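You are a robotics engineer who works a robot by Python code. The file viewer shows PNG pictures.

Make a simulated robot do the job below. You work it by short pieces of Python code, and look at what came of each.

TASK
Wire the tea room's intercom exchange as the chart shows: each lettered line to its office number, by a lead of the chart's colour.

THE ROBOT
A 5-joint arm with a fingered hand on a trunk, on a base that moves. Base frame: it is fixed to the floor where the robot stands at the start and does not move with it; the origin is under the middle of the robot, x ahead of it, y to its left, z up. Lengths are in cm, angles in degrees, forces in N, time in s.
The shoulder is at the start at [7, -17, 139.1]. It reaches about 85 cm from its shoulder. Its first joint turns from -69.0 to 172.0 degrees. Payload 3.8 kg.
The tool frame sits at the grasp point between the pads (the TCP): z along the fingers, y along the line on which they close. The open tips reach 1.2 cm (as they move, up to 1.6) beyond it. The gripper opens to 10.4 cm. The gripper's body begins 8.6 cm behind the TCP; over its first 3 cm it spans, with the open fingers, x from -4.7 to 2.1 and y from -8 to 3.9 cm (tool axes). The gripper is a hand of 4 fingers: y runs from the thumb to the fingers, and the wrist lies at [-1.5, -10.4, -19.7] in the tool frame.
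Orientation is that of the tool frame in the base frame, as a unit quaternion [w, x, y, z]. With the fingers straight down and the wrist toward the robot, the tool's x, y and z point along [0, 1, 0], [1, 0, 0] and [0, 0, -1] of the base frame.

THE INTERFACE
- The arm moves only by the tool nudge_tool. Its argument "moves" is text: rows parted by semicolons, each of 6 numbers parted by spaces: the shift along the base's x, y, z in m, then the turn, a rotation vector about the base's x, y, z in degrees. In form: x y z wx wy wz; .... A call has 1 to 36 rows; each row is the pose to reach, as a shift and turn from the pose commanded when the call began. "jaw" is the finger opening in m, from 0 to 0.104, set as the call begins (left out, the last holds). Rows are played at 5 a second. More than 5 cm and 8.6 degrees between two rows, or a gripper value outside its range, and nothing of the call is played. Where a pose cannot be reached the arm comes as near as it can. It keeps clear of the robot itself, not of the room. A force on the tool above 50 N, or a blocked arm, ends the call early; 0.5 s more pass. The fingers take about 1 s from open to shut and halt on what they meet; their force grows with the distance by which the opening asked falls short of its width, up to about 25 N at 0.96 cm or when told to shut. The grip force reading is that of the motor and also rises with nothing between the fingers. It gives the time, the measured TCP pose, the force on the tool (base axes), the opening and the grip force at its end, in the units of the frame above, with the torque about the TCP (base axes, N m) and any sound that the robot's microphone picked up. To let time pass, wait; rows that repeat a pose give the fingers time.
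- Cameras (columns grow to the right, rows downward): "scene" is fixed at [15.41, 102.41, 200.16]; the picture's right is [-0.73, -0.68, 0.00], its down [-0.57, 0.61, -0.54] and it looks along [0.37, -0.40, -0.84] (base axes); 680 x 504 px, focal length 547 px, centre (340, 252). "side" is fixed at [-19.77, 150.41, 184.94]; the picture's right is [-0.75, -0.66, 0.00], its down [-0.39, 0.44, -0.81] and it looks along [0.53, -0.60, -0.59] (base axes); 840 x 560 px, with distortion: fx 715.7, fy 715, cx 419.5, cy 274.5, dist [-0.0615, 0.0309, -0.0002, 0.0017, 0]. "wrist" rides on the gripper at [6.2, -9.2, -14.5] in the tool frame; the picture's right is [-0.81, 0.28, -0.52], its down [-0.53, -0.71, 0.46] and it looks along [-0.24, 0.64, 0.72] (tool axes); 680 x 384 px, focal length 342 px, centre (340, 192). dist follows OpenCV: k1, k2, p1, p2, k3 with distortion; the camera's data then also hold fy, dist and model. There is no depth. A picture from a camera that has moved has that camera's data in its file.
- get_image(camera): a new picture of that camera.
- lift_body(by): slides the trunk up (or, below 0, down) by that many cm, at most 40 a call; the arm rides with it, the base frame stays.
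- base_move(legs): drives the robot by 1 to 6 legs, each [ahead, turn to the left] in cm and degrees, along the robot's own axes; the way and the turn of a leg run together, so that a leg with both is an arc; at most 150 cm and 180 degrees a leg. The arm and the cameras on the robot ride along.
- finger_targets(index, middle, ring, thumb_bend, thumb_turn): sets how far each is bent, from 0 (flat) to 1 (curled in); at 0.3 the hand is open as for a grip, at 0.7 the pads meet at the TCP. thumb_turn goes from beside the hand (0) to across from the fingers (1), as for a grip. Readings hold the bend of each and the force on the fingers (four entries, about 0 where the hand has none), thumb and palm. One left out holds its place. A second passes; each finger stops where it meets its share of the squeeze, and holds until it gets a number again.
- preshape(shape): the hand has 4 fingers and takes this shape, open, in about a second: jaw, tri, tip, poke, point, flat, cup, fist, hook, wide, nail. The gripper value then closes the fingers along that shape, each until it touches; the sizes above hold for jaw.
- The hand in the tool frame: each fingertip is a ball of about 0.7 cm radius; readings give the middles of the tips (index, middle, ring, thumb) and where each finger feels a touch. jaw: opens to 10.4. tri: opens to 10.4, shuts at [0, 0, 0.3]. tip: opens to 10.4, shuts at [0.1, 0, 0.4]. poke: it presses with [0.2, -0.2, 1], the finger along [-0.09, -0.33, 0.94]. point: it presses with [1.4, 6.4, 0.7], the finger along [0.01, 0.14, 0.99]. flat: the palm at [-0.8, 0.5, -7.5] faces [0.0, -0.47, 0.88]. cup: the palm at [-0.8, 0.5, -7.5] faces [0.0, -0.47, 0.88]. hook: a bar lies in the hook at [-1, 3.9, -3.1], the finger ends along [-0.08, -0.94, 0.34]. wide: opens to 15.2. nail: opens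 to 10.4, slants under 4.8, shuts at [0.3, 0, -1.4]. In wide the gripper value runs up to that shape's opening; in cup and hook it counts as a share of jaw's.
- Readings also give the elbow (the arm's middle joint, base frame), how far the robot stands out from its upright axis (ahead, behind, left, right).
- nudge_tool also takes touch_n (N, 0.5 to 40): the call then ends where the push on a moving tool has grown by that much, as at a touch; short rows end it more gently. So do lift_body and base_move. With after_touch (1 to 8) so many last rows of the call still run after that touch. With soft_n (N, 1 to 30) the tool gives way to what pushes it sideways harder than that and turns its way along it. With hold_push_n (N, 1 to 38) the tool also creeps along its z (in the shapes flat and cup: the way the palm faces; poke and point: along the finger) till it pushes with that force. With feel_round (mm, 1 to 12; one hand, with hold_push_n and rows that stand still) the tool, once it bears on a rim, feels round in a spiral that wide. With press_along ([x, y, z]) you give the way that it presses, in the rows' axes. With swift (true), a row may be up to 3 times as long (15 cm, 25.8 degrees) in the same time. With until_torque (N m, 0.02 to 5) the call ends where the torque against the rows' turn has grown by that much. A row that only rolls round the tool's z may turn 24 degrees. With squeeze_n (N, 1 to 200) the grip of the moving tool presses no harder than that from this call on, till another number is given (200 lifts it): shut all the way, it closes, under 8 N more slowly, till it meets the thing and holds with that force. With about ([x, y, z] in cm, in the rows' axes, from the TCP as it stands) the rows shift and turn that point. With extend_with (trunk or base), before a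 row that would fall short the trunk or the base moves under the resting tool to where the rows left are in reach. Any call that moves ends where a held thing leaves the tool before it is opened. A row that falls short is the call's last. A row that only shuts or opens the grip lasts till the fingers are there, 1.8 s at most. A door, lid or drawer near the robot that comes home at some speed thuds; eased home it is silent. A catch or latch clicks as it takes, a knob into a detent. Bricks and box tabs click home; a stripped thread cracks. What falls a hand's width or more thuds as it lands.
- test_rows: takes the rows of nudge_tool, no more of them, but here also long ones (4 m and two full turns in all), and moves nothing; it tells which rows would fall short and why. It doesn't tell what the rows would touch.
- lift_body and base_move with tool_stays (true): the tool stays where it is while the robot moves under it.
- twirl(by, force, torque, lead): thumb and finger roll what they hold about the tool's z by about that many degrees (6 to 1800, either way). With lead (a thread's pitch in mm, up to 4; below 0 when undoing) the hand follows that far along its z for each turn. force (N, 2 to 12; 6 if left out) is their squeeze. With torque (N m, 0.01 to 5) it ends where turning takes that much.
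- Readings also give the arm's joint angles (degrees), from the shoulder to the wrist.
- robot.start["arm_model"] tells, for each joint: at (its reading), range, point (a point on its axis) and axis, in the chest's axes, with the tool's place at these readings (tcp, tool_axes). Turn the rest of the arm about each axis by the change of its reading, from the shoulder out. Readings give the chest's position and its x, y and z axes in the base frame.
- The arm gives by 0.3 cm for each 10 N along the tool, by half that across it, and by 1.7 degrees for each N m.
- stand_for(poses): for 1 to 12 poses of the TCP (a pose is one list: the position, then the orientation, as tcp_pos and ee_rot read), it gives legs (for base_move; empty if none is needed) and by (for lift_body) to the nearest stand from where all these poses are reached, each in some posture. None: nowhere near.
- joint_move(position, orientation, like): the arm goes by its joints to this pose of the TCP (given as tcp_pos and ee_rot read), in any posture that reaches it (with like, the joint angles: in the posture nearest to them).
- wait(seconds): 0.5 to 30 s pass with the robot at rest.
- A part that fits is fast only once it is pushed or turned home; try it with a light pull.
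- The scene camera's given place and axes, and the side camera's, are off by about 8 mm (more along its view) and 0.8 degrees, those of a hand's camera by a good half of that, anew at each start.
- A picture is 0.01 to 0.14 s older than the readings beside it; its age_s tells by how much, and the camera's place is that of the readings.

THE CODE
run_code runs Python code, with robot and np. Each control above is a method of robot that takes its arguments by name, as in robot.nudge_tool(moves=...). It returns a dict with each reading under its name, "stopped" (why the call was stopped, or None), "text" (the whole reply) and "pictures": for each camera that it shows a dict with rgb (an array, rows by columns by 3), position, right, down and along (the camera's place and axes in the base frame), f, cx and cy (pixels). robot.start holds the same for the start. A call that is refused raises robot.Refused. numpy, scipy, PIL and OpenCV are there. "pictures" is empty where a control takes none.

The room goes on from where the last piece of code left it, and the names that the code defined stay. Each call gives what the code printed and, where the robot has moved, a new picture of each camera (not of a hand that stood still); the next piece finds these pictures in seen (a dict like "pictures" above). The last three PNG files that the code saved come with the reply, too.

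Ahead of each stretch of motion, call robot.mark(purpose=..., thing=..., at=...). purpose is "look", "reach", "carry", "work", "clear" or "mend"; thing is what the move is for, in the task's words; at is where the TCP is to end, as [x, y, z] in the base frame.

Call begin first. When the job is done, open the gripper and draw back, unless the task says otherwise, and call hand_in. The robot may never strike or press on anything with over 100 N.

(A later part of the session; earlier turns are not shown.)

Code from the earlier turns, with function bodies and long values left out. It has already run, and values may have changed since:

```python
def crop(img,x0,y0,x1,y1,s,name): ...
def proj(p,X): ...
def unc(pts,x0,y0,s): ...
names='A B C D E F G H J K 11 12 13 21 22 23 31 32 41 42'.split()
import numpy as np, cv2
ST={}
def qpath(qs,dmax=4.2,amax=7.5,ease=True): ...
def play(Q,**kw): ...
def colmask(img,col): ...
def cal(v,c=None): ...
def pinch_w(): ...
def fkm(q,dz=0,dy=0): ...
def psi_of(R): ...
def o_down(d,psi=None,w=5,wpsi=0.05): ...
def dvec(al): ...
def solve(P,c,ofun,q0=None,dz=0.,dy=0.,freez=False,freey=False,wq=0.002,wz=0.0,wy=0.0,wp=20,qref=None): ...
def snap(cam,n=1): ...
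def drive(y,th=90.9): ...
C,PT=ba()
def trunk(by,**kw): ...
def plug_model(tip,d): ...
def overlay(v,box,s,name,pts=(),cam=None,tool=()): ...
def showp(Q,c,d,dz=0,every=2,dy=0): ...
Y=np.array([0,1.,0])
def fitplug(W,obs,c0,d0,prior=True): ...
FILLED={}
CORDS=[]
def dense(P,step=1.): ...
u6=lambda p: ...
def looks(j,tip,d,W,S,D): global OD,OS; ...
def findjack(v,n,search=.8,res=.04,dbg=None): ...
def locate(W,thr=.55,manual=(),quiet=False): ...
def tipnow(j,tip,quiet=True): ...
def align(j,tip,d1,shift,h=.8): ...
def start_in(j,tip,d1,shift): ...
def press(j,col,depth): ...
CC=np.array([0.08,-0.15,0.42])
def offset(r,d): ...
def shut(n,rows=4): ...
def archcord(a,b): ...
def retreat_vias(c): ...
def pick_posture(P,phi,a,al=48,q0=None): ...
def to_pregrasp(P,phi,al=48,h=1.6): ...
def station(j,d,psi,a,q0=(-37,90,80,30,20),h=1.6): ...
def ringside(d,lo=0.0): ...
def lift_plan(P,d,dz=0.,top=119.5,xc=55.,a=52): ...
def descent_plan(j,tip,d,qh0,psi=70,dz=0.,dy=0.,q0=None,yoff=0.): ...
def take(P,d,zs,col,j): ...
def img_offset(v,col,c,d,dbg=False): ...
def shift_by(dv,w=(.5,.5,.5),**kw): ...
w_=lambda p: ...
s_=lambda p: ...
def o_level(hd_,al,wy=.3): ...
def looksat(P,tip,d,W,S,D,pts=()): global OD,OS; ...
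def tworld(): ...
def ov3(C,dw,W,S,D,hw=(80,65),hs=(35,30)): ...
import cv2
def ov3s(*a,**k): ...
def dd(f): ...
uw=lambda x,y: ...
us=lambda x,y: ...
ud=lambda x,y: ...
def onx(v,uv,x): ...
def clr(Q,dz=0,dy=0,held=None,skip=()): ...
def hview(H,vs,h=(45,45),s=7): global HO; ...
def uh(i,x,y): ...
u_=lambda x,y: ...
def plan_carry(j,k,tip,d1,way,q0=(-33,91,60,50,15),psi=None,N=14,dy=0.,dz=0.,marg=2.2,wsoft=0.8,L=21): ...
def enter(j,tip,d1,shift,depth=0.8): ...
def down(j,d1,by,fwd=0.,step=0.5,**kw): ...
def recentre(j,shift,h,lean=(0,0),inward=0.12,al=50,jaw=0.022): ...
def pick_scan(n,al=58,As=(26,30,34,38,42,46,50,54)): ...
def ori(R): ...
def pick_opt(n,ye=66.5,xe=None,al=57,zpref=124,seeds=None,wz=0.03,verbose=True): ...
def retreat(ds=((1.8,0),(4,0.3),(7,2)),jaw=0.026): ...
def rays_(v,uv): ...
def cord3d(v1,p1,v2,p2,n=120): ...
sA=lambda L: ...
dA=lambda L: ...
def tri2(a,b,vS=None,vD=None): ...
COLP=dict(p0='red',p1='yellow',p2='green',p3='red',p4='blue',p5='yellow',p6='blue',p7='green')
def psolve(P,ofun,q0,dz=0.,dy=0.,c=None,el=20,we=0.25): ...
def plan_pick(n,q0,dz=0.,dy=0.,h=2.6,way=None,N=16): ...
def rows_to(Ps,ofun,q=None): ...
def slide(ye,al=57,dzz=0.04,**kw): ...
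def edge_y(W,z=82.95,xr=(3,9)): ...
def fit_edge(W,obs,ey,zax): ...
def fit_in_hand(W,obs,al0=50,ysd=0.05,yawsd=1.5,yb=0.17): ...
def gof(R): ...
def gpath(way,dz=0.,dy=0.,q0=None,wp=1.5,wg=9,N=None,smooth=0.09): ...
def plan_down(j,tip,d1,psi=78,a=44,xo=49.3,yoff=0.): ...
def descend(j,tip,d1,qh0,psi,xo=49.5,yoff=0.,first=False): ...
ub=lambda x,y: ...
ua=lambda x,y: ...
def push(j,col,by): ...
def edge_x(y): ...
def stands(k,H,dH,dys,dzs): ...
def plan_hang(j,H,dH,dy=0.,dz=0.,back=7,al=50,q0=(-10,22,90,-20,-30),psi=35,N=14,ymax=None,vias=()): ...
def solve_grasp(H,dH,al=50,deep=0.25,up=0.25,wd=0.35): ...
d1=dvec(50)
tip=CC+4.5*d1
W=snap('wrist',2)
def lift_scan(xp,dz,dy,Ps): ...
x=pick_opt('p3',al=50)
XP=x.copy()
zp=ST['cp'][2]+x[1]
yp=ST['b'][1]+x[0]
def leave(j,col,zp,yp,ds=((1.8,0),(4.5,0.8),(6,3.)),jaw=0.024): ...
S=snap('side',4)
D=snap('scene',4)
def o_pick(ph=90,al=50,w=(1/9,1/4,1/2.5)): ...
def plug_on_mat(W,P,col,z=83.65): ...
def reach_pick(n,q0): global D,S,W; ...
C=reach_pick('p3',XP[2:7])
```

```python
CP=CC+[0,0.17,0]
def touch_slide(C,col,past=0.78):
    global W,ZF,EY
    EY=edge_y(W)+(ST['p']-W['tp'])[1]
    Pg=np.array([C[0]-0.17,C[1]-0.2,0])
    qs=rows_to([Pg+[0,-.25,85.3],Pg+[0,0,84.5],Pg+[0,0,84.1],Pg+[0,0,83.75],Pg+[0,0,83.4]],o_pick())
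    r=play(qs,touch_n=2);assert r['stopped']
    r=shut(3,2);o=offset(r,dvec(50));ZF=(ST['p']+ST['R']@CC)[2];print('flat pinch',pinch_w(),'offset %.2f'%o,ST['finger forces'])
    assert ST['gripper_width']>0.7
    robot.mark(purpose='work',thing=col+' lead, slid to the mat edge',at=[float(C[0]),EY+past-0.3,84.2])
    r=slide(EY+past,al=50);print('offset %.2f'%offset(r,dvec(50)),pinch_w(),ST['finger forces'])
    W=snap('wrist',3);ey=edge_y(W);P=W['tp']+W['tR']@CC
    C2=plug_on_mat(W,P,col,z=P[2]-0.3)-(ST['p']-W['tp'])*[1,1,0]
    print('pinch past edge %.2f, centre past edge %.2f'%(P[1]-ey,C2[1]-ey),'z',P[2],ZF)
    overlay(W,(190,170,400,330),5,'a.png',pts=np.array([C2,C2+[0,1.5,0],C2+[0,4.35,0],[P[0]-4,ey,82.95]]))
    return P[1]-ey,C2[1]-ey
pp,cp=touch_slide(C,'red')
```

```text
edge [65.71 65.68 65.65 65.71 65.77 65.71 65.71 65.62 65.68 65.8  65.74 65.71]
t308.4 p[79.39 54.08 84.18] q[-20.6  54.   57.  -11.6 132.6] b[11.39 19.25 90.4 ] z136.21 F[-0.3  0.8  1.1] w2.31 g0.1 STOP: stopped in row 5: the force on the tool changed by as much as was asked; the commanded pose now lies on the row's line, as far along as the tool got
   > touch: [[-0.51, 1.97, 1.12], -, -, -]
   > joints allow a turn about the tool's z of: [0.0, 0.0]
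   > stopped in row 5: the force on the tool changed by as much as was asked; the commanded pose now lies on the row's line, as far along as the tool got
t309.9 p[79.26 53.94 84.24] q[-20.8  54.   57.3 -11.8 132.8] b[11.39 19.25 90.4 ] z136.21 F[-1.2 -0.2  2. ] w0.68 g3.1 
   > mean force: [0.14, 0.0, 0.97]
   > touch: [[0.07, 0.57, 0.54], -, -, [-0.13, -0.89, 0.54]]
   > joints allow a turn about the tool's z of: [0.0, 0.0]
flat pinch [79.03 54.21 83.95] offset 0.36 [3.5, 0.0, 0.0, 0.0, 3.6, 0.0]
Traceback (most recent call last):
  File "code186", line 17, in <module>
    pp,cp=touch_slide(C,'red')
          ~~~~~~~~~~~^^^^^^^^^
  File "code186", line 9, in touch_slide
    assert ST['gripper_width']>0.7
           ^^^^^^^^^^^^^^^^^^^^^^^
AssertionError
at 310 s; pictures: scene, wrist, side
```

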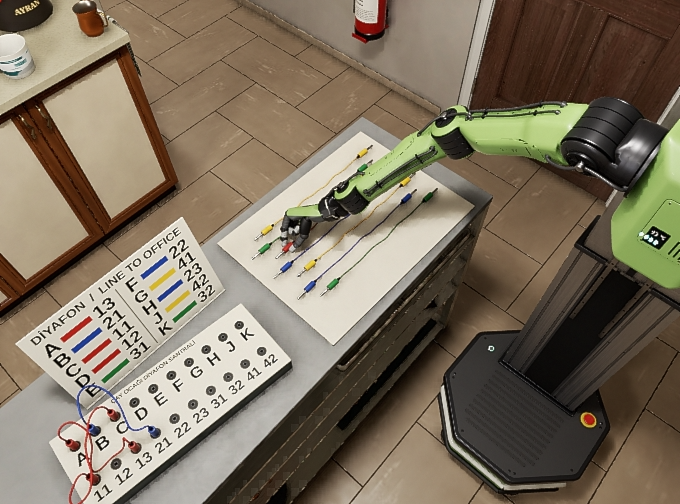

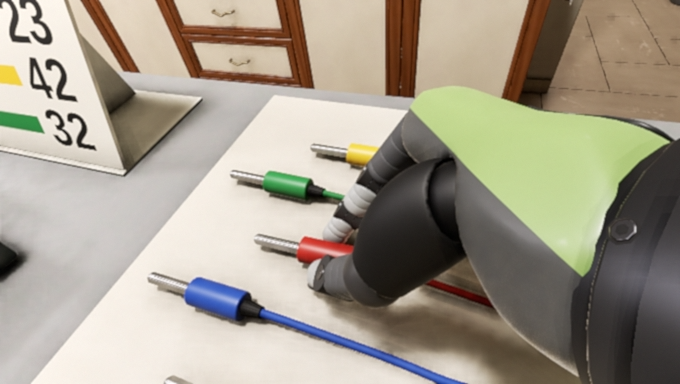

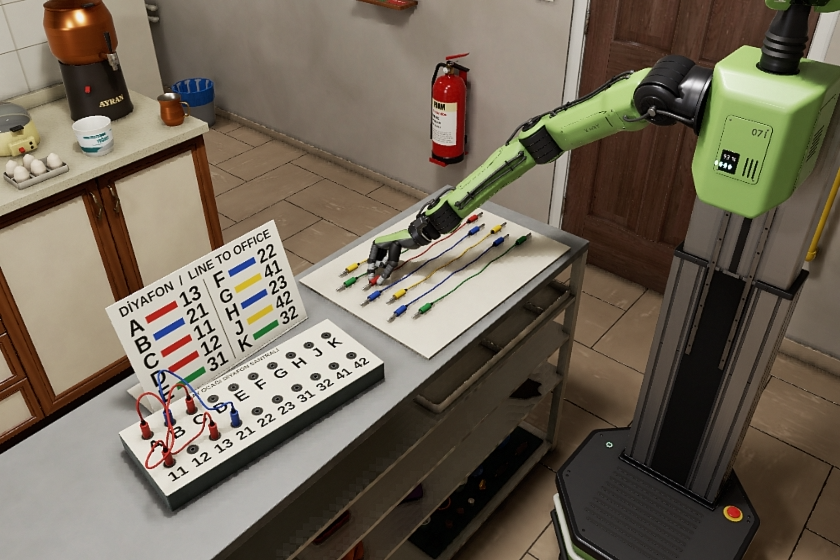

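```python
def slide_edge(col,past=0.78):
    global W
    robot.mark(purpose='work',thing=col+' lead, slid to the mat edge',at=[float(ST['p'][0]),EY+past-0.3,84.2])
    r=slide(EY+past,al=52,dzz=0.06);print('offset %.2f'%offset(r,dvec(50)),pinch_w(),ST['finger forces'])
    W=snap('wrist',3);ey=edge_y(W);P=W['tp']+W['tR']@CC
    C2=plug_on_mat(W,P,col,z=P[2]-0.3)-(ST['p']-W['tp'])*[1,1,0]
    print('pinch past edge %.2f, centre past edge %.2f'%(P[1]-ey,C2[1]-ey),'z',P[2],ZF)
    overlay(W,(190,170,400,330),5,'a.png',pts=np.array([C2,C2+[0,1.5,0],C2+[0,4.35,0],[P[0]-4,ey,82.95]]))
    return P[1]-ey,C2[1]-ey
def touch_slide(C,col,past=0.78):
    global W,ZF,EY
    EY=edge_y(W)+(ST['p']-W['tp'])[1]
    Pg=np.array([C[0]-0.1,C[1]-0.2,0])
    qs=rows_to([Pg+[0,-.25,85.3],Pg+[0,0,84.5],Pg+[0,0,84.1],Pg+[0,0,83.75],Pg+[0,0,83.4]],o_pick(al=52))
    r=play(qs,touch_n=2);assert r['stopped']
    r=shut(3,2);o=offset(r,dvec(50));ZF=(ST['p']+ST['R']@CC)[2];print('flat pinch',pinch_w(),'offset %.2f'%o,ST['finger forces'])
    assert np.linalg.norm(ST['tips'][0]-ST['tips'][3])>1.9
    return slide_edge(col,past)
pp,cp=slide_edge('red')
```

```text
slide end [ 12.  43.  38. -21. 111.] [85.39 51.4   0.41] 0.27
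t312.1 p[79.33 66.36 84.17] q[ 12.1  43.2  38.  -20.9 111. ] b[11.39 19.25 90.4 ] z136.21 F[ 0.3  0.  -0.3] w0.79 g3.2 
   > touch: [[0.09, 0.61, 0.48], -, -, [-0.05, -0.83, 0.41]]
   > joints allow a turn about the tool's z of: [0.0, 0.0]
offset 0.22 [79.15 66.67 83.93] [3.6, 0.0, 0.0, 0.1, 3.4, 0.0]
edge [65.89 64.57 65.83 65.92 65.86 66.43]
plug [79.47 66.88 83.59] width 1.76 rel. PT [ 0.12  0.24 -0.3 ]
pinch past edge 0.76, centre past edge 0.94 z 83.88807208490542 83.96344686183848
at 312 s; pictures: scene, wrist, side, a.png
```

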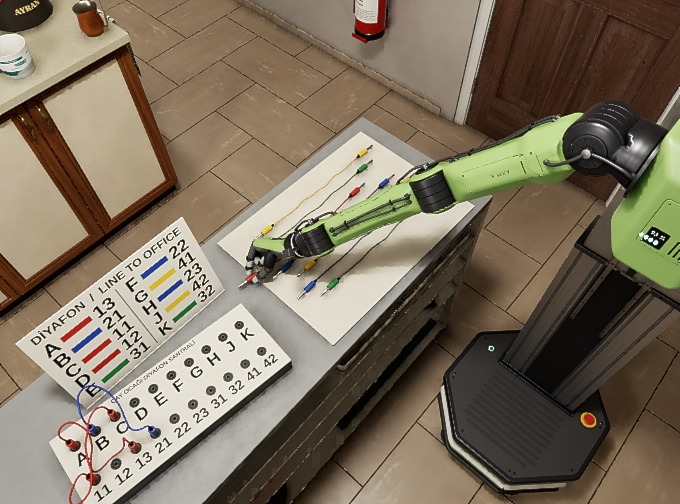

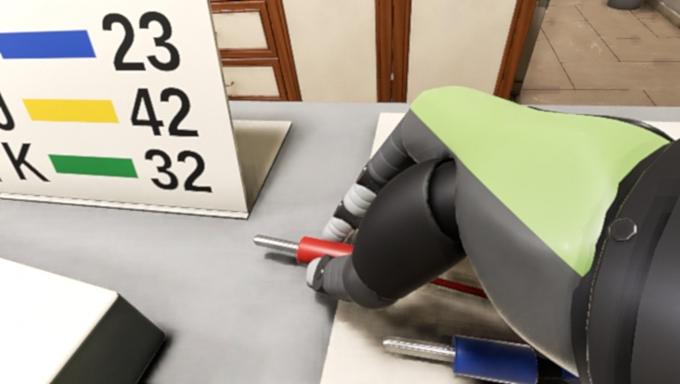

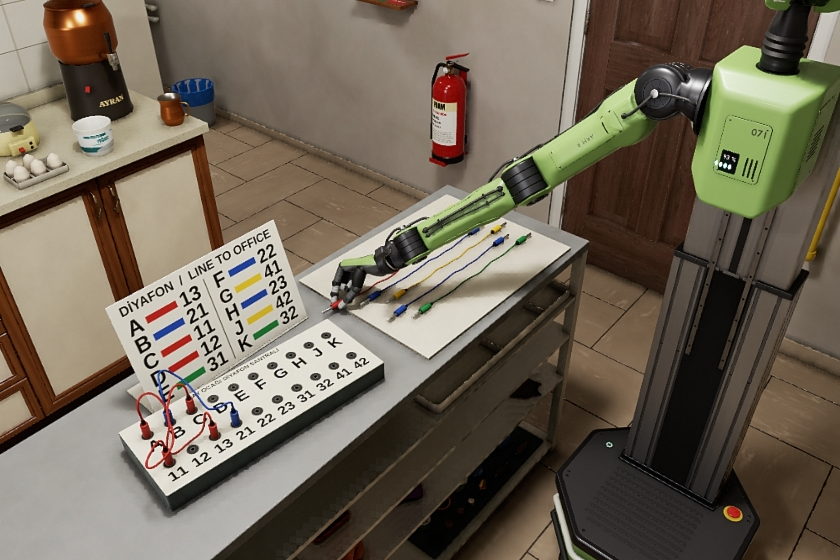

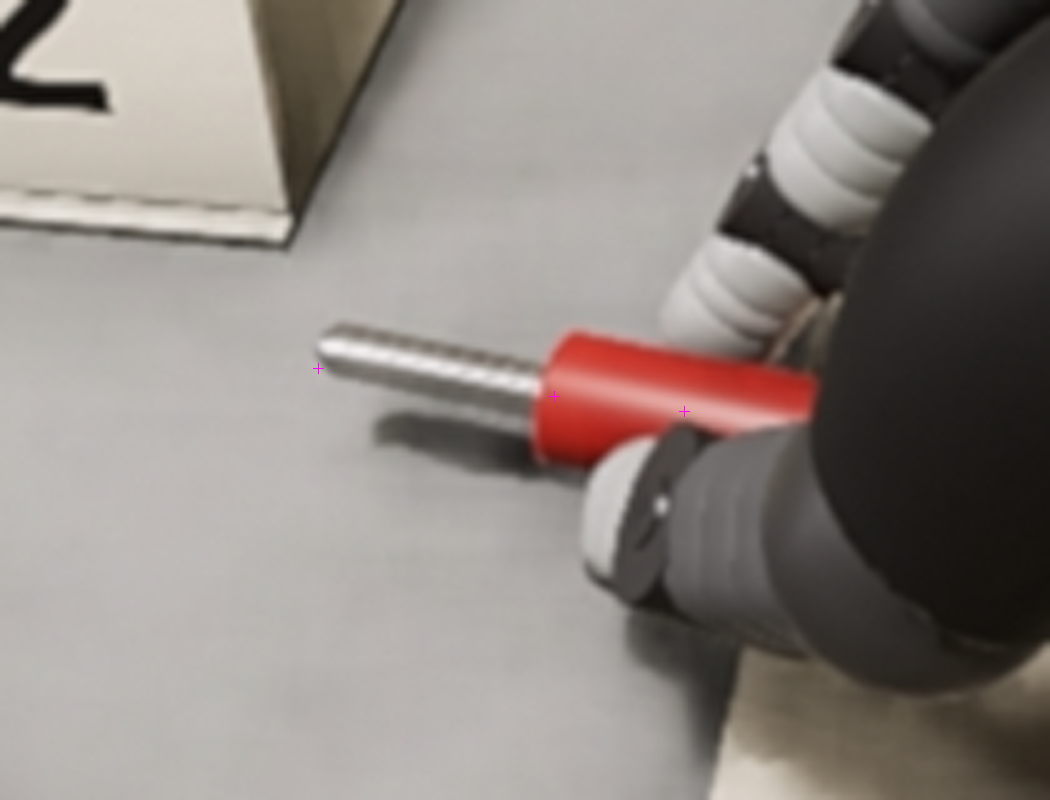

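```python
def edge_pinch(col,pp,drop=0.6,al=49):
    global W,S,D,d1,tip
    p0,R0=fkm(ST['q']);P=p0+R0@CC;o0=ori(R0)
    T=np.array([P[0],P[1]+np.clip(0.75-pp,-.2,.3),ZF-drop])
    q,c=psolve(T,lambda R:(ori(R)-[o0[0]*.6+36,al,0])*[1/7,1/1.5,1/1.5],ST['q']);print(np.round(q),ori(fkm(q)[1]),round(c,2))
    robot.mark(purpose='reach',thing=col+' lead',at=[float(v) for v in fkm(q)[0]])
    r=play([ST['q'].copy()]+list(qpath([ST['q'],q],dmax=0.5,amax=3)),jaw=0.019)
    r=shut(5.5,3);d1=dvec(ori(ST['R'])[1]-3);tip=CP+4.65*d1;o=offset(r,d1);print('offset %.2f'%o,pinch_w(),ori(ST['R']))
    W=snap('wrist',3);overlay(W,(190,195,370,295),6,'a.png',tool=plug_model(tip,d1));return o
o=edge_pinch('red',pp)
def lift_way(xp,yb,top=121.5):
    return [((xp,66,91),(-.55,.1,.83),(-10,55,50,-15,130)),((xp-.3,66,99),(-.35,.25,.9),(-35,80,55,5,130)),((xp-1,66,107),(0,.35,.93),(-55,105,48,38,100)),((xp-2.5,66,114.5),(.35,.35,.87),(-55,112,38,66,45)),
     ((xp-7,66.5,top-1.5),(.6,.3,.75),(-46,110,40,84,5)),(((xp-7+50)/2,(66.5+yb+48)/2+1,top+.5),(.7,.27,.66),(-40,116,55,84,-8)),((50,yb+49,top-1),(.72,.27,.63),(-42,125,69,85,-20))]
K=gpath(lift_way(79.2,ST['b'][1]));Q=qpath(K,dmax=4.0,amax=8.4,ease=False);print(len(Q),clr(Q[2:],held=tip));showp(Q,CC,d1,every=3)
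```

```text
[ 13.  43.  34. -15. 111.] [86.5  48.98  0.05] 0.0
t314.1 p[79.2  66.28 83.73] q[ 12.9  42.7  33.9 -14.6 110.9] b[11.39 19.25 90.4 ] z136.21 F[ 0.5  0.  -0.3] w1.98 g0.0 
   > joints allow a turn about the tool's z of: [0.0, 0.0]
t315.6 p[79.21 66.29 83.71] q[ 13.   42.7  33.9 -14.7 110.9] b[11.39 19.25 90.4 ] z136.21 F[0.  0.  0.7] w0.89 g5.5 
   > mean force: [0.08, 0.01, 0.15]
   > touch: [[0.24, 0.81, 0.3], -, -, [0.07, -0.62, 0.28]]
   > joints allow a turn about the tool's z of: [0.0, 0.0]
offset -0.42 [79.25 66.53 83.42] [86.61 49.18  0.04]
37 {}
[  7  45  43 -15 116] pinch [79.2 66.9 86. ] pin [0.02 1.   0.  ] g [-0.69 -0.02  0.72] psi 88
[-15  62  63 -13 126] pinch [79.9 64.3 94.6] pin [-0.23  0.97 -0.04] g [-0.65 -0.16  0.74] psi 93
[-30  79  68   1 127] pinch [ 78.3  64.8 100.7] pin [-0.56  0.8  -0.22] g [-0.49 -0.24  0.84] psi 106
[-39  91  64  13 117] pinch [ 78.2  64.9 103.7] pin [-0.7   0.52 -0.48] g [-0.24 -0.24  0.94] psi 107
[-44  99  60  24 103] pinch [ 78.3  65.3 106. ] pin [-0.69  0.2  -0.69] g [ 0.02 -0.17  0.98] psi 78
[-48 106  54  38  87] pinch [ 77.7  65.7 108.4] pin [-0.57 -0.13 -0.81] g [ 0.19 -0.05  0.98] psi 32
[-51 110  47  52  68] pinch [ 77.7  65.8 111. ] pin [-0.33 -0.36 -0.88] g [0.3  0.08 0.95] psi 26
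[-53 114  41  65  48] pinch [ 77.   66.2 114. ] pin [-0.04 -0.43 -0.9 ] g [0.37 0.17 0.91] psi 40
[-53 116  37  78  26] pinch [ 75.4  66.4 117. ] pin [ 0.2  -0.34 -0.92] g [0.44 0.24 0.86] psi 61
[-53 117  34  90   4] pinch [ 72.8  66.5 119.6] pin [ 0.34 -0.13 -0.93] g [0.52 0.29 0.8 ] psi 84
[-53 121  36  99 -15] pinch [ 67.1  67.1 121.3] pin [ 0.32  0.09 -0.94] g [0.59 0.3  0.75] psi 110
[-55 127  41 105 -33] pinch [ 59.6  68.1 122. ] pin [ 0.18  0.26 -0.95] g [0.65 0.31 0.69] psi 136
[-59 137  51 107 -49] pinch [ 50.   68.2 120.5] pin [-0.02  0.28 -0.96] g [0.72 0.28 0.64] psi 162
[-59 137  51 107 -49] pinch [ 50.   68.2 120.5] pin [-0.02  0.28 -0.96] g [0.72 0.28 0.64] psi 162
at 316 s; pictures: scene, wrist, side, a.png
```

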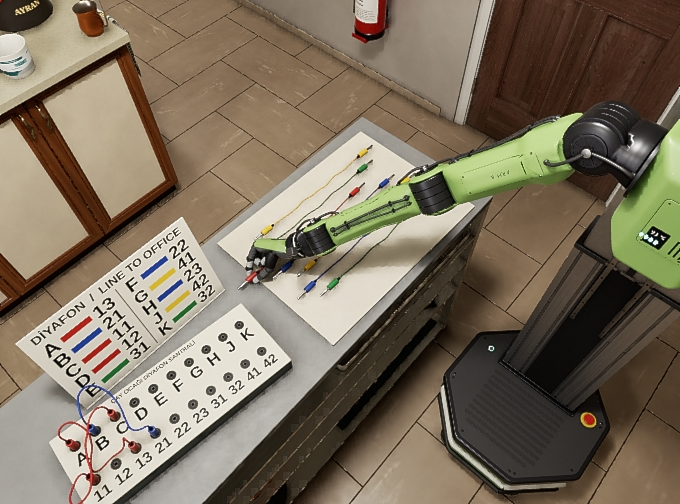

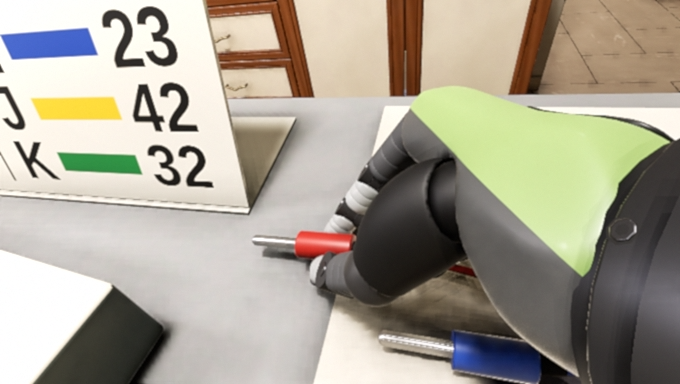

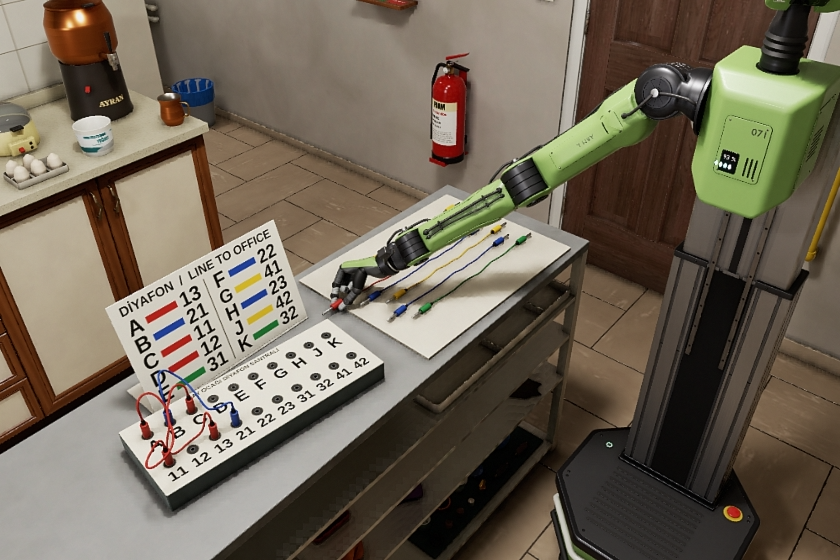

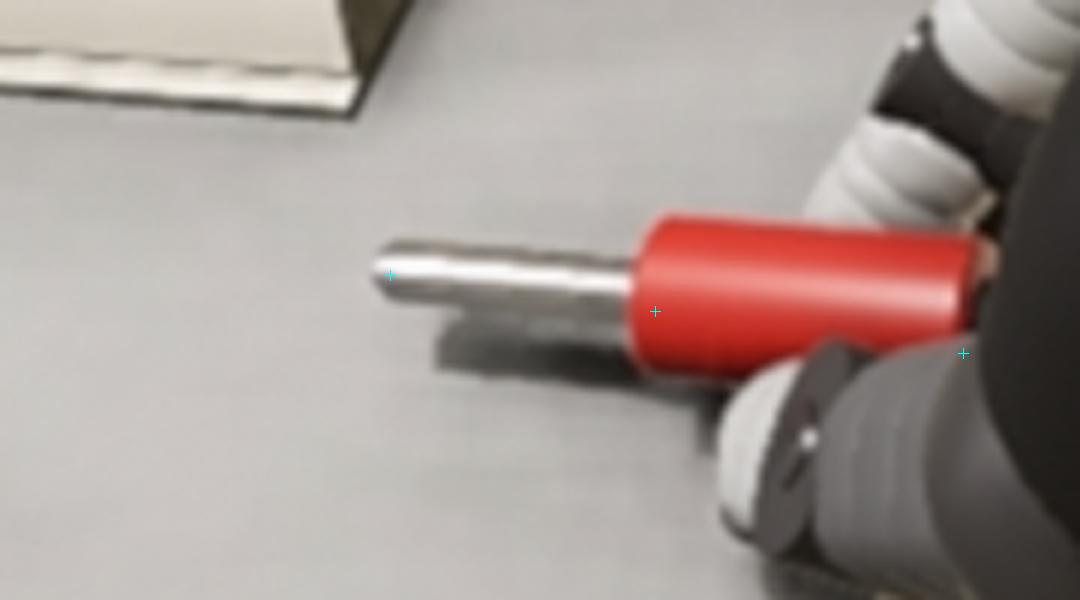

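```python
tip,d1=fit_in_hand(W,[(0.3,uw(404,270),0.4),(None,uw(600,290),0.4),(2.85,uw(656,293),0.8),(5.85,uw(972,313),1.0)])
sA=lambda L: unc(L,105,330,6);dA=lambda L: unc(L,30,350,6)
cr=cord3d(S,sA([(225,540),(195,470),(208,405),(260,376),(330,420),(372,490),(382,600),(373,690),(410,745),(490,690),(575,610),(607,493),(638,545)]),
          D,dA([(218,545),(175,505),(188,455),(245,433),(325,470),(362,550),(368,630),(363,700),(392,730),(470,660),(555,590),(563,524),(597,560)]))
CORDS[0]=cr[::2];CORDS.append(dense([PT['C']+[0,0,4.2],(73.5,110.5,95),(72.5,113,95),(70,115.5,93.5),(66.5,118,92),(63.5,121,91),(63,124,90.5),(65,123,92),(65.8,120,93.5),PT['11']+[0,0,4.2]]))
i=np.linalg.norm((cr-PT['12'])[:,:2],axis=1).argmin();print(cr[i]-PT['12'])
for psi in (65,75,85):
  for a in (36,39,42):
    q,z,dy,c=station('12',dvec(52),psi,a)
    print(psi,a,np.round(q),'hover trunk',round(z+4.8,1),clr([q],z-ST['cp'][2],dy))
def lift_way(xp,yb,top=121.):
    return [((xp,66,91),(-.55,.0,.83),(-10,55,50,-15,130)),((xp-.3,66,99),(-.35,.1,.9),(-35,80,55,5,130)),((xp-1,66,107),(0,.2,.95),(-55,105,48,38,100)),((xp-2.5,66,114.5),(.35,.25,.9),(-55,112,38,66,45)),
     ((xp-7,66.5,top-1.5),(.6,.2,.77),(-46,110,40,84,5)),(((xp-7+50)/2,(66.5+yb+50)/2+1,top),(.72,.15,.66),(-40,116,55,84,-8)),((50,yb+51,top-2),(.76,.15,.63),(-42,125,69,85,-20))]
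K=gpath(lift_way(79.2,ST['b'][1]));Q=qpath(K,dmax=4.0,amax=8.4,ease=False);print(len(Q),clr(Q[2:],held=tip));showp(Q,CC,d1,every=4)
```

```text
alpha 47.0 yaw -3.4 along 0.37 offset -0.23 y -0.02 ct [-0.01  0.2   0.38] res [ 0.6  0.4 -0.9 -0.7 -0.1 -0.6  1.2 -0.4 -2.3]
len 32.0
[ 1.36 -0.65  0.43]
65 36 [-39.  64.  72.  35. -11.] hover trunk 141.0 {'panel': (2.0, 0, 2), '13': (0.4, 0, 5), '21': (1.3, 0, 6), 'soft': (-0.8, 0, 6)}
65 39 [-37.  67.  75.  32.  -8.] hover trunk 138.6 {'panel': (2.0, 0, 2), '13': (0.4, 0, 5), '21': (1.3, 0, 6), 'soft': (-0.8, 0, 6)}
65 42 [-36.  71.  78.  29.  -3.] hover trunk 135.9 {'panel': (2.0, 0, 2), '13': (0.4, 0, 5), '21': (1.3, 0, 6), 'soft': (-0.8, 0, 6)}
75 36 [-42.  70.  70.  46. -11.] hover trunk 137.8 {'panel': (2.0, 0, 2), '13': (1.1, 0, 5), 'soft': (-0.2, 0, 5)}
75 39 [-40.  74.  72.  43.  -7.] hover trunk 135.6 {'panel': (2.0, 0, 2), '13': (1.1, 0, 5), 'soft': (-0.2, 0, 5)}
75 42 [-38.  77.  74.  41.  -3.] hover trunk 133.0 {'panel': (2.0, 0, 2), '13': (1.1, 0, 5), 'soft': (-0.2, 0, 5)}
85 36 [-44.  77.  67.  57. -12.] hover trunk 134.5 {'panel': (2.0, 0, 2), '21': (1.5, 0, 12), 'soft': (0.3, 0, 1)}
85 39 [-42.  80.  68.  55.  -8.] hover trunk 132.2 {'panel': (2.0, 0, 2), '21': (1.5, 0, 12), 'soft': (0.3, 0, 1)}
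85 42 [-40.  83.  69.  54.  -4.] hover trunk 129.5 {'panel': (2.0, 0, 2), '21': (1.5, 0, 12), 'soft': (0.3, 0, 1)}
32 {}
[  7  46  43 -15 114] pinch [79.3 66.8 86.1] pin [-0.07  1.   -0.  ] g [-0.68 -0.04  0.73] psi 88
[-19  67  65  -7 119] pinch [79.3 64.8 96.9] pin [-0.46  0.87 -0.15] g [-0.55 -0.26  0.79] psi 96
[-34  86  65  11 114] pinch [ 78.5  64.9 103.1] pin [-0.72  0.53 -0.46] g [-0.25 -0.29  0.92] psi 102
[-42  98  59  27  97] pinch [ 78.2  65.5 106.8] pin [-0.68  0.09 -0.72] g [ 0.06 -0.2   0.98] psi 72
[-47 107  50  47  75] pinch [ 77.9  66.1 111.1] pin [-0.43 -0.28 -0.86] g [ 0.28 -0.04  0.96] psi 37
[-48 111  44  65  49] pinch [ 76.2  66.1 114.7] pin [-0.07 -0.42 -0.91] g [0.4  0.09 0.91] psi 49
[-45 112  42  81  22] pinch [ 72.4  66.3 118.7] pin [ 0.18 -0.24 -0.95] g [0.54 0.13 0.83] psi 80
[-38 115  58  83   1] pinch [ 61.4  68.9 120.9] pin [ 0.2   0.07 -0.98] g [0.71 0.15 0.69] psi 109
[-34 117  81  68  -3] pinch [ 50.   70.2 119. ] pin [ 0.16  0.17 -0.97] g [0.75 0.17 0.63] psi 117
at 316 s; pictures: none, as the robot has not moved
```

```python
robot.mark(purpose='carry',thing='red lead to jack 12',at=[float(v) for v in PT['12']+[0,0,6.7]])
r=play(Q);o=offset(r,d1);print(o)
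if not r['stopped'] and -0.5<o<0.25:
    r=drive(PT['12'][1]-35.3);print(offset(r,d1))
W=snap('wrist',1);overlay(W,(190,195,370,295),6,'a.png',tool=plug_model(tip,d1))
```

```text
t322.6 p[ 49.98  69.79 119.23] q[-33.8 116.7  81.1  67.7  -2.6] b[11.39 19.25 90.4 ] z136.06 F[-0.2  0.  -0.4] w0.84 g5.6 
   > touch: [[0.01, 0.8, 0.34], -, -, [0.15, -0.66, 0.29]]
   > joints allow a turn about the tool's z of: [0.0, 0.0]
-0.2531862419638338
t326.2 p[ 48.01 130.88 119.26] q[-33.8 116.8  81.1  67.7  -2.6] b[ 9.87 80.23 91.7 ] z136.14 F[-0.2  0.   0. ] w0.83 g5.8 
   > touch: [[0.12, 0.65, 0.34], -, -, [0.26, -0.68, 0.21]]
-0.14627607611182336
at 326 s; pictures: scene, wrist, side, a.png
```

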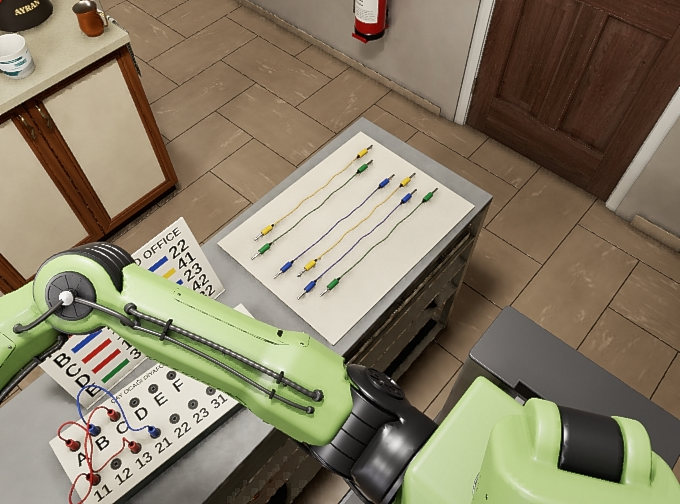

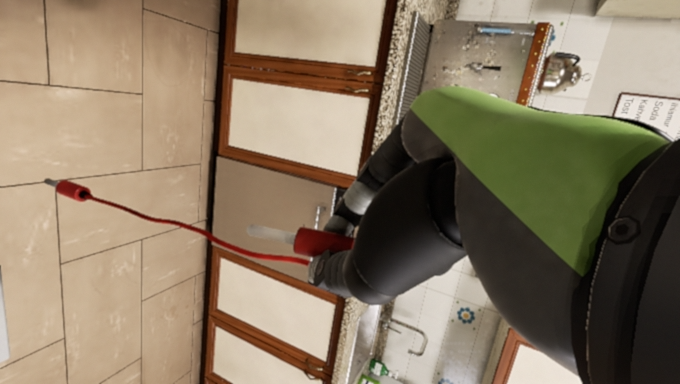

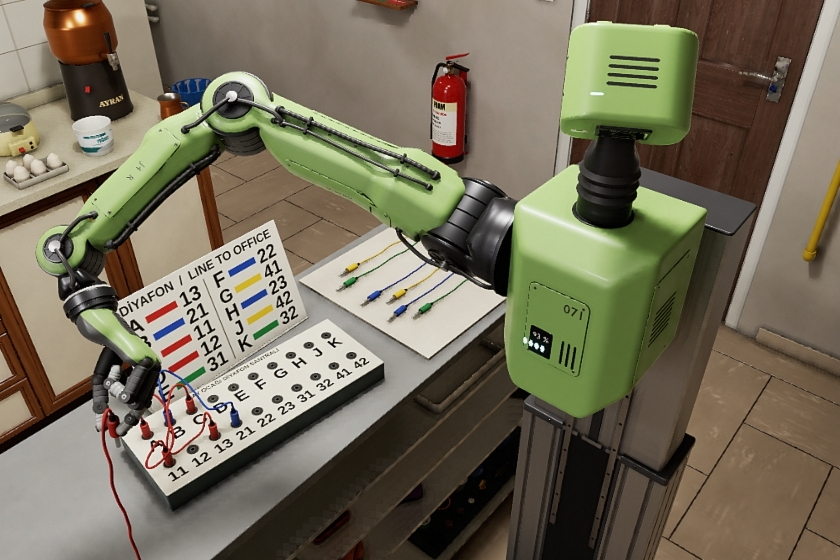

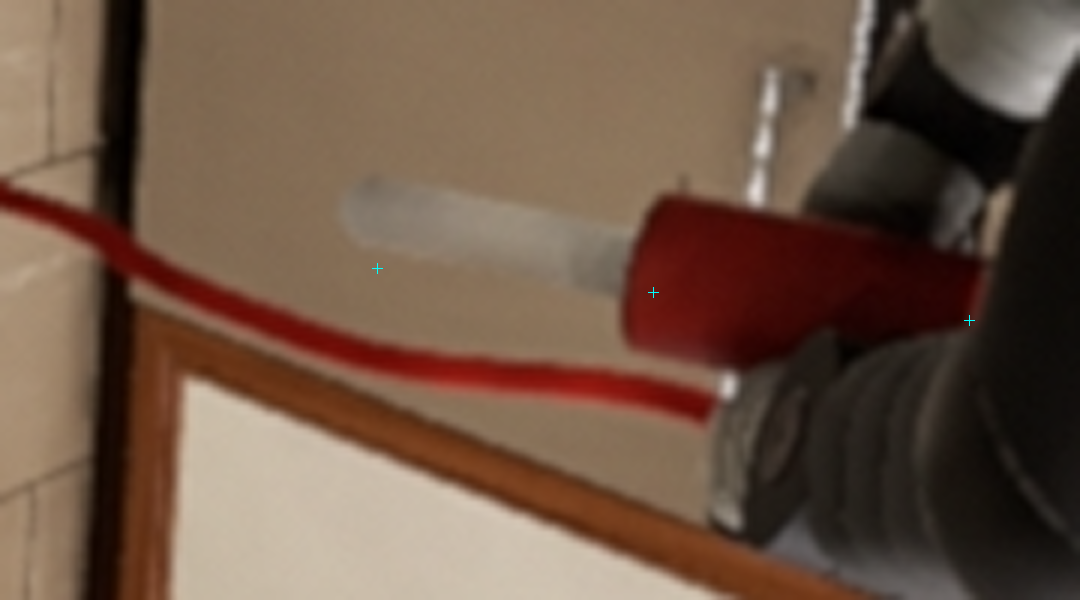

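```python
tip,d1=fit_in_hand(W,[(0.3,uw(374,211),0.5),(None,uw(600,258),0.4),(2.85,uw(645,271),0.8)])
qh0,zs,dy,_=station('12',d1,78,35.3)
def descend(j,tip,d1,qh0,psi,xo=49.5,yoff=0.):
    J=PT[j];y=J[1]+yoff;P0=pinch_w();g=lambda k:(lambda v:v/np.linalg.norm(v))(d1+k*Y)
    qh,_,_,c=solve(J+[0,0,1.9],tip,o_down(d1,psi,2,0.01),q0=qh0)
    qm,_,_,_=solve(J+[-2.2,0,3.6],tip,o_down(d1,psi,.5,0.01),q0=qh)
    way=[]
    if P0[2]>113: way.append(((xo,(P0[1]+y+1)/2,(P0[2]+104)/2+1),g(.2),ST['q']))
    way+=[((xo+.6,y+1,104),g(.25),ST['q']*.7+qh*.3),((56.5,y+.3,98.5),g(.15),ST['q']*.3+qh*.7)]
    pm=fkm(qm);way.append((pm[0]+pm[1]@CC,d1,qm))
    K=gpath(way,smooth=0.03,wg=12)
    Q=qpath(K[:-1]+[qm,qh],dmax=2.9);print(len(Q),np.round(qh),'psi %.0f'%psi_of(fkm(qh)[1]),clr(Q,held=tip),'home',clr([qh],-4.8))
    return Q
Q=descend('12',tip,d1,qh0,80);showp(Q,CC,d1,every=3)
c_=clr(Q,held=tip)
if all(v[0]>1.2 for k,v in c_.items() if k!='soft'):
    r=play(Q);print(offset(r,d1))
    W=snap('wrist',2);S=snap('side',3);D=snap('scene',2)
    V=locate(W)
    looks('12',tip,d1,V,S,D)
```

```text
alpha 58.5 yaw -2.3 along 0.32 offset -0.18 y -0.02 ct [0.17 0.1  0.33] res [ 0.8 -0.3  0.5 -1.  -0.6 -0.3 -1.5]
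18 [-40.  69.  60.  61. -17.] psi 83 {'soft': (1.3, 17, 1)} home {'panel': (1.9, 0, 18), '21': (1.1, 0, 14), 'soft': (-0.2, 0, 5)}
[-36 116  80  71  -7] pinch [ 48.2 130.2 118.1] pin [ 0.24  0.03 -0.97] g [0.76 0.17 0.62] psi 122
[-47 112  74  85 -30] pinch [ 49.4 123.8 113. ] pin [ 0.12  0.15 -0.98] g [0.84 0.15 0.52] psi 139
[-57 108  74  84 -43] pinch [ 49.6 118.4 106.6] pin [ 0.06  0.19 -0.98] g [0.87 0.15 0.47] psi 142
[-59  98  74  76 -43] pinch [ 52.9 115.3 101.4] pin [ 0.11  0.16 -0.98] g [0.86 0.15 0.49] psi 129
[-53  86  72  69 -31] pinch [ 57.4 114.7  98. ] pin [ 0.13  0.04 -0.99] g [0.84 0.09 0.53] psi 109
[-44  74  64  66 -19] pinch [ 62.5 114.9  95.9] pin [ 0.01 -0.   -1.  ] g [ 0.85 -0.03  0.52] psi 93
[-40  69  60  61 -17] pinch [ 65.5 114.9  93.7] pin [-0. -0. -1.] g [ 0.85 -0.04  0.52] psi 83
t332.3 p[ 65.41 114.8   93.93] q[-39.4  68.7  60.2  61.3 -16.1] b[ 9.87 80.23 91.7 ] z135.97 F[ 0.3 -0.2  0.1] w1.05 g5.7 
   > touch: [[0.22, 0.73, 0.28], -, -, [0.12, -0.75, 0.2]]
   > joints allow a turn about the tool's z of: [0.0, -10.0]
-0.20263999799021878
no jacks seen
at 333 s; pictures: scene, wrist, side, a.png
```

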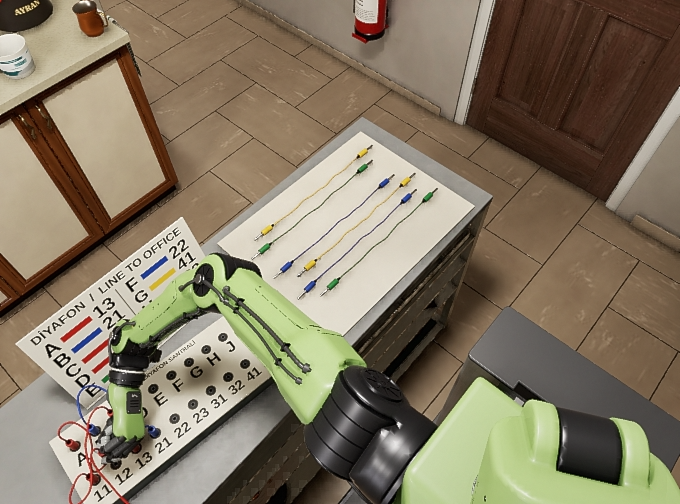

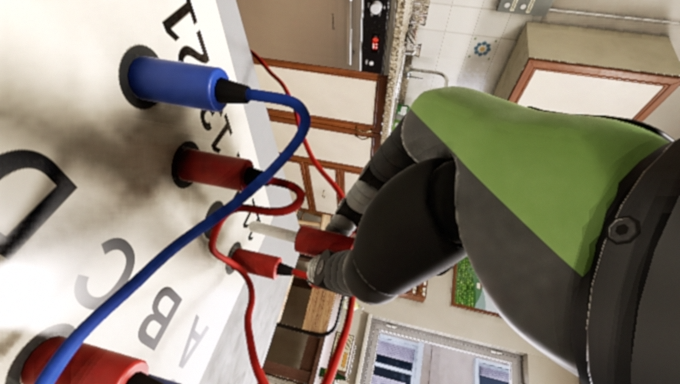

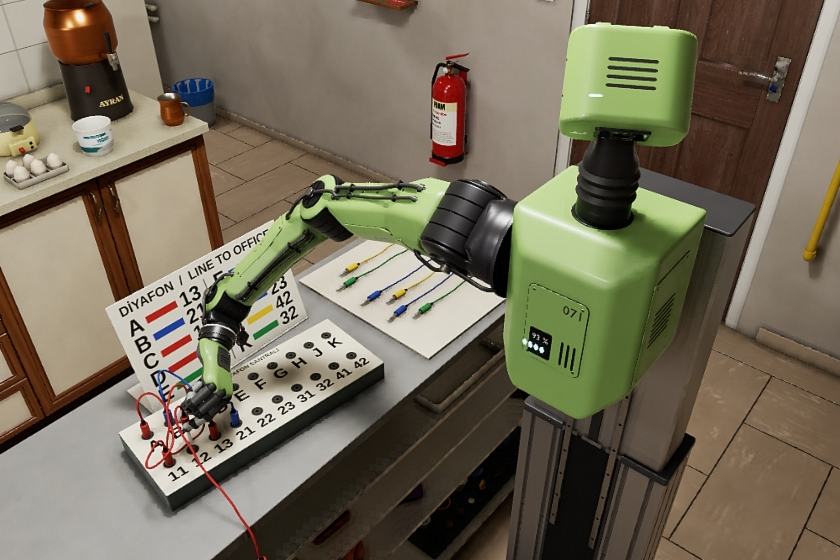

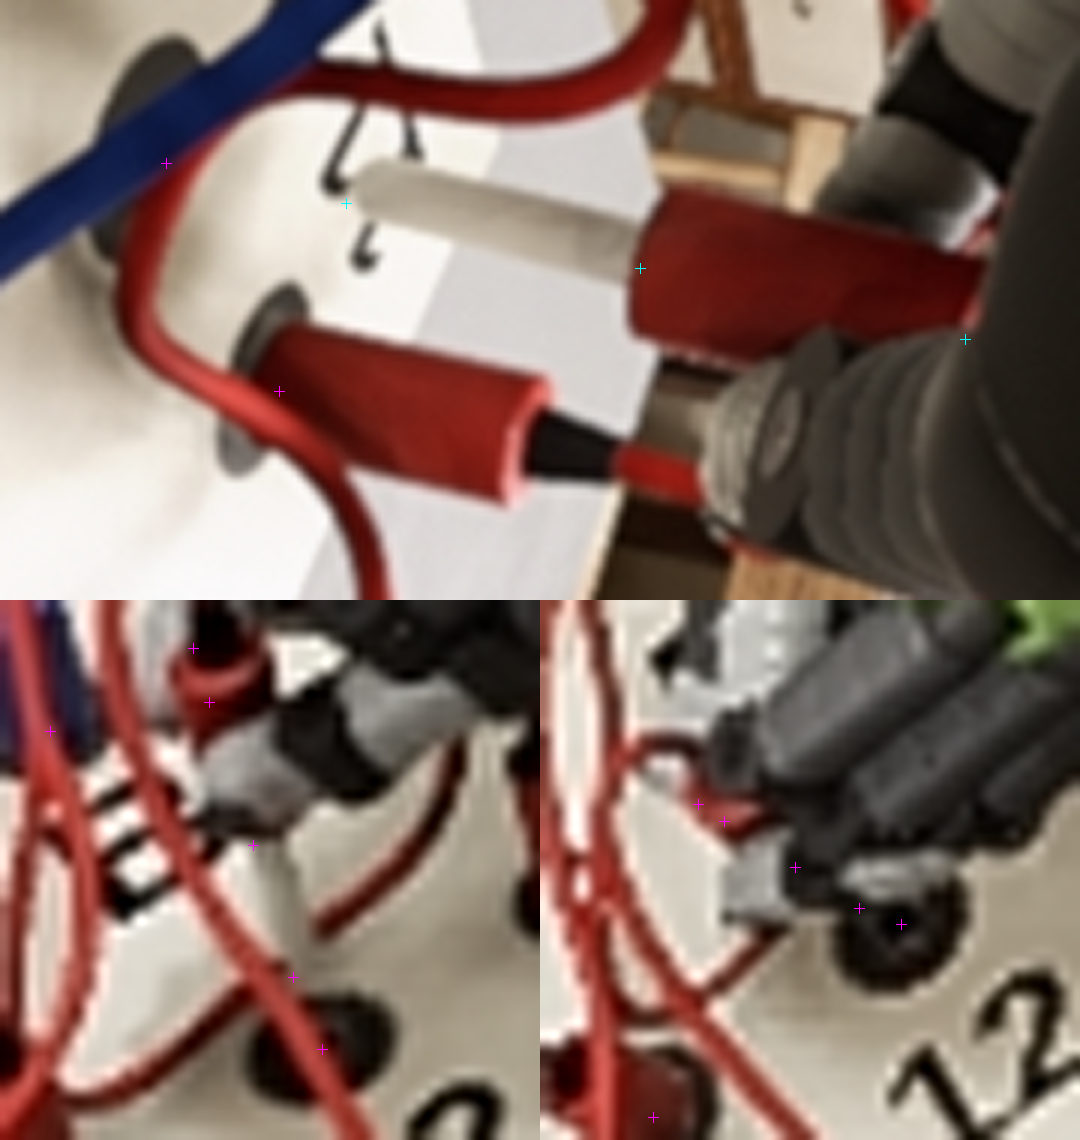

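```python
for n in names: PT[n+'t']=PT[n]+[0,0,3.0];PT[n+'d']=PT[n]+[0,0,-0.04]
overlay(W,(105,30,305,300),5,'a.png',pts=np.array([PT[n] for n in ('11d','12d','13d','21d','11t','13t','21t')]))
```

```text
at 333 s; pictures: a.png
```

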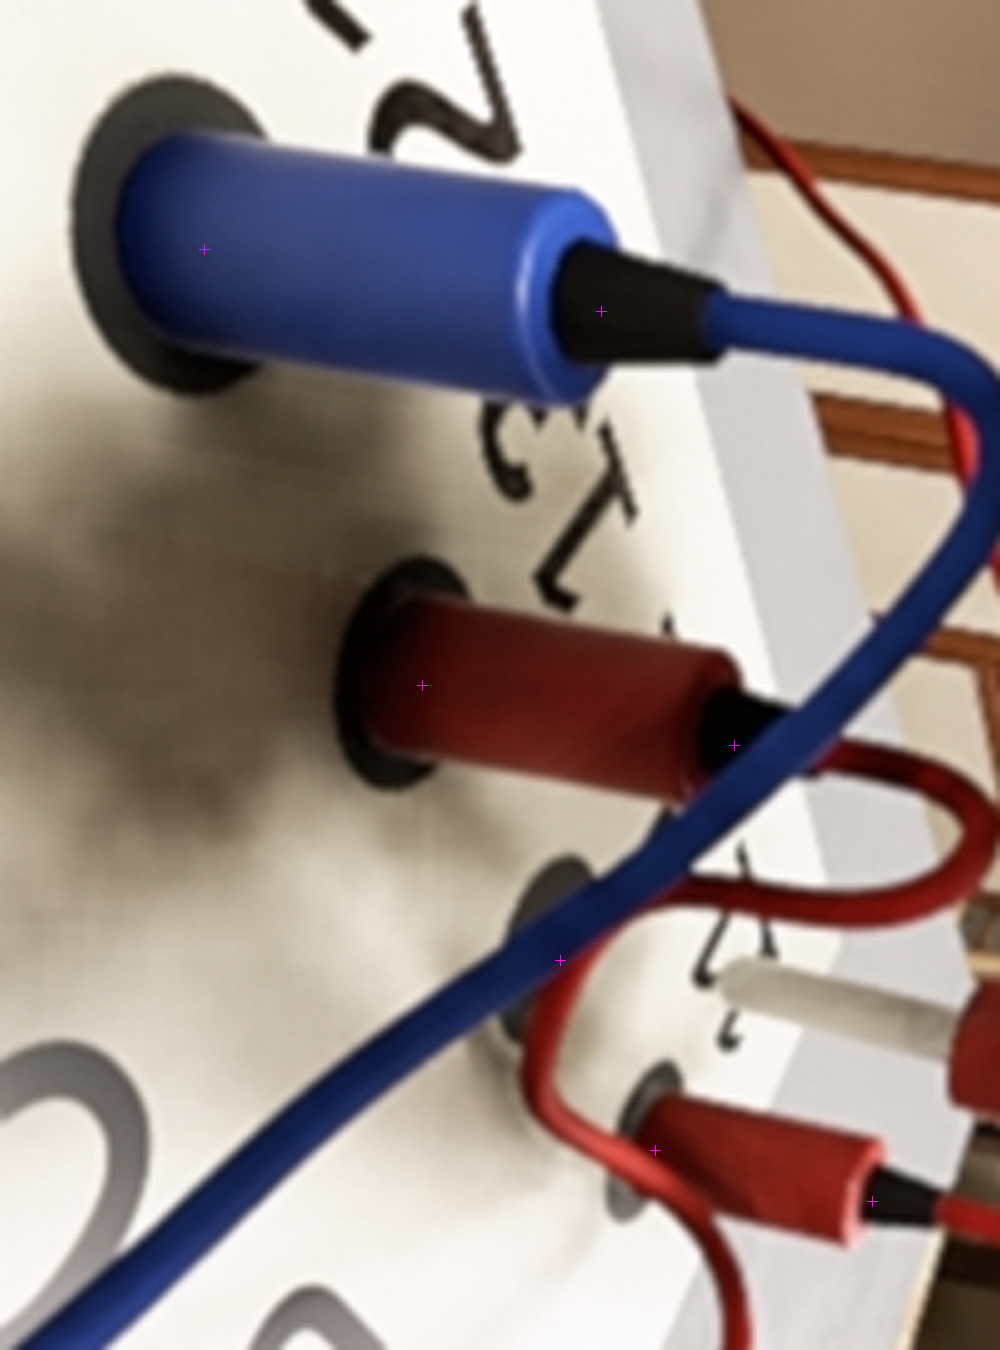

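```python
ua=lambda x,y: unc([(x,y)],105,30,5)[0]
V=locate(W,thr=0.9,manual=[('21d',ua(187,234)),('13d',ua(406,674)),('11d',ua(644,1141)),('21t',ua(570,297)),('11t',ua(866,1193))])
obs=[(V,0.3,uw(384,189),0.5),(V,None,uw(600,247),0.4),(V,2.85,uw(650,262),0.8),
     (S,None,us(286,900),0.8),(S,5.85,us(222,668),0.6)]
def fit_both(j,V,obs,tip,d1,w=0.5):
    t2,d2=fitplug(V,obs,tip-4.35*d1,d1)
    t3,d3=fit_in_hand(V,[o[1:] for o in obs if o[0] is V])
    for t,d in ((t2,d2),(t3,d3)): print(ST['R']@d, V['tp']+V['tR']@t-PT[j])
    d=d2+d3;return w*t3+(1-w)*t2,d/np.linalg.norm(d)
tip,d1=fit_both('12',V,obs,tip,d1)
```

```text
shift [ 0.06  0.05  0.17 -0.19 -0.11  0.01] res [-1.2  0.5  0.1 -0.2  0.5  0.3  2.1 -0.3 -1.  -0.2]
tip [ 4.28 -0.05  2.32] d [ 0.85 -0.01  0.52] alpha 58.7 yaw -0.5 len 4.23 off [ 0.14 -0.08 -0.23] res [ 0.2  0.8 -0.7 -0.3 -1.  -0.1 -1.3  0.8 -1.4  1.1 -0.1  0.   0.2]
alpha 61.3 yaw -0.7 along 0.34 offset -0.19 y -0.01 ct [0.09 0.08 0.29] res [ 0.3 -0.1  0.2 -0.3 -0.3 -0.1 -0.5]
[-0.03 -0.   -1.  ] [-0.06 -0.11  2.03]
[-0.04 -0.05 -1.  ] [-0.12 -0.06  2.  ]
at 333 s; pictures: none, as the robot has not moved
```

```python
def seat(j,col,tip,d1,V,lim=0.03):
    global W,S,D
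    robot.mark(purpose='work',thing='%s plug into jack %s'%(col,j),at=[float(x) for x in ST['p']-[0,0,4.8]])
    depth,r=enter(j,tip,d1,V['shift'],depth=0.75);o=offset(r,d1);ok=False
    print(clr([ST['q']],-(2.85-depth)))
    if not r['stopped'] and depth>0.45 and np.linalg.norm(ST['F'])<2.5:
        r=shut(17,3);o2=offset(r,d1);print('offsets %.2f %.2f'%(o,o2))
        if (o+o2)/2<lim: ok=push(j,col,2.85-depth+0.95)
    W=snap('wrist',2);S=snap('side',2);D=snap('scene',2)
    looks(j,tip,d1,W,S,D);return ok
ok=seat('12','red',tip,d1,V)
```

```text
enter [-37.6  63.7  61.7  54.5 -19.7] 0.002 psi 76
t334.2 p[ 65.02 114.57  91.11] q[-37.7  63.6  61.7  54.7 -20. ] b[ 9.87 80.23 91.7 ] z135.97 F[ 0.1 -0.5 -0.6] w1.18 g5.0 
   > touch: [[0.17, 0.75, 0.19], -, -, [0.11, -0.76, 0.01]]
   > joints allow a turn about the tool's z of: [0.0, 0.0]
tip rel. jack [-0.25 -0.09 -0.75] offset -0.77
{'panel': (1.5, 0, 18), '13': (0.9, 0, 5), '21': (0.5, 0, 14), 'soft': (-0.9, 0, 5)}
t335.2 p[ 65.   114.55  91.1 ] q[-37.7  63.5  62.1  53.9 -20.1] b[ 9.87 80.23 91.7 ] z136.12 F[0.  0.  1.3] w0.98 g17.5 
   > mean force: [-0.96, 0.45, 1.09]
   > touch: [[0.27, 0.84, 0.34], -, -, [0.06, -0.58, 0.07]]
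   > joints allow a turn about the tool's z of: [0.0, 0.0]
offsets -0.77 -0.39
t338.0 p[ 65.29 115.21  88.74] q[-38.5  65.7  63.2  52.7 -18.1] b[ 9.87 80.21 91.6 ] z133.15 F[2.4 5.7 4.3] w0.78 g16.9 STOP: the force on the tool changed by as much as was asked; the commanded pose is now the measured one
   > touch: [[0.18, 0.6, -0.6], -, [-2.8, 0.17, -3.66], [-0.38, -0.63, -0.71]]
   > stopped: the force on the tool changed by as much as was asked; the commanded pose is now the measured one
NO SNAP
at 338 s; pictures: scene, wrist, side, a.png
```

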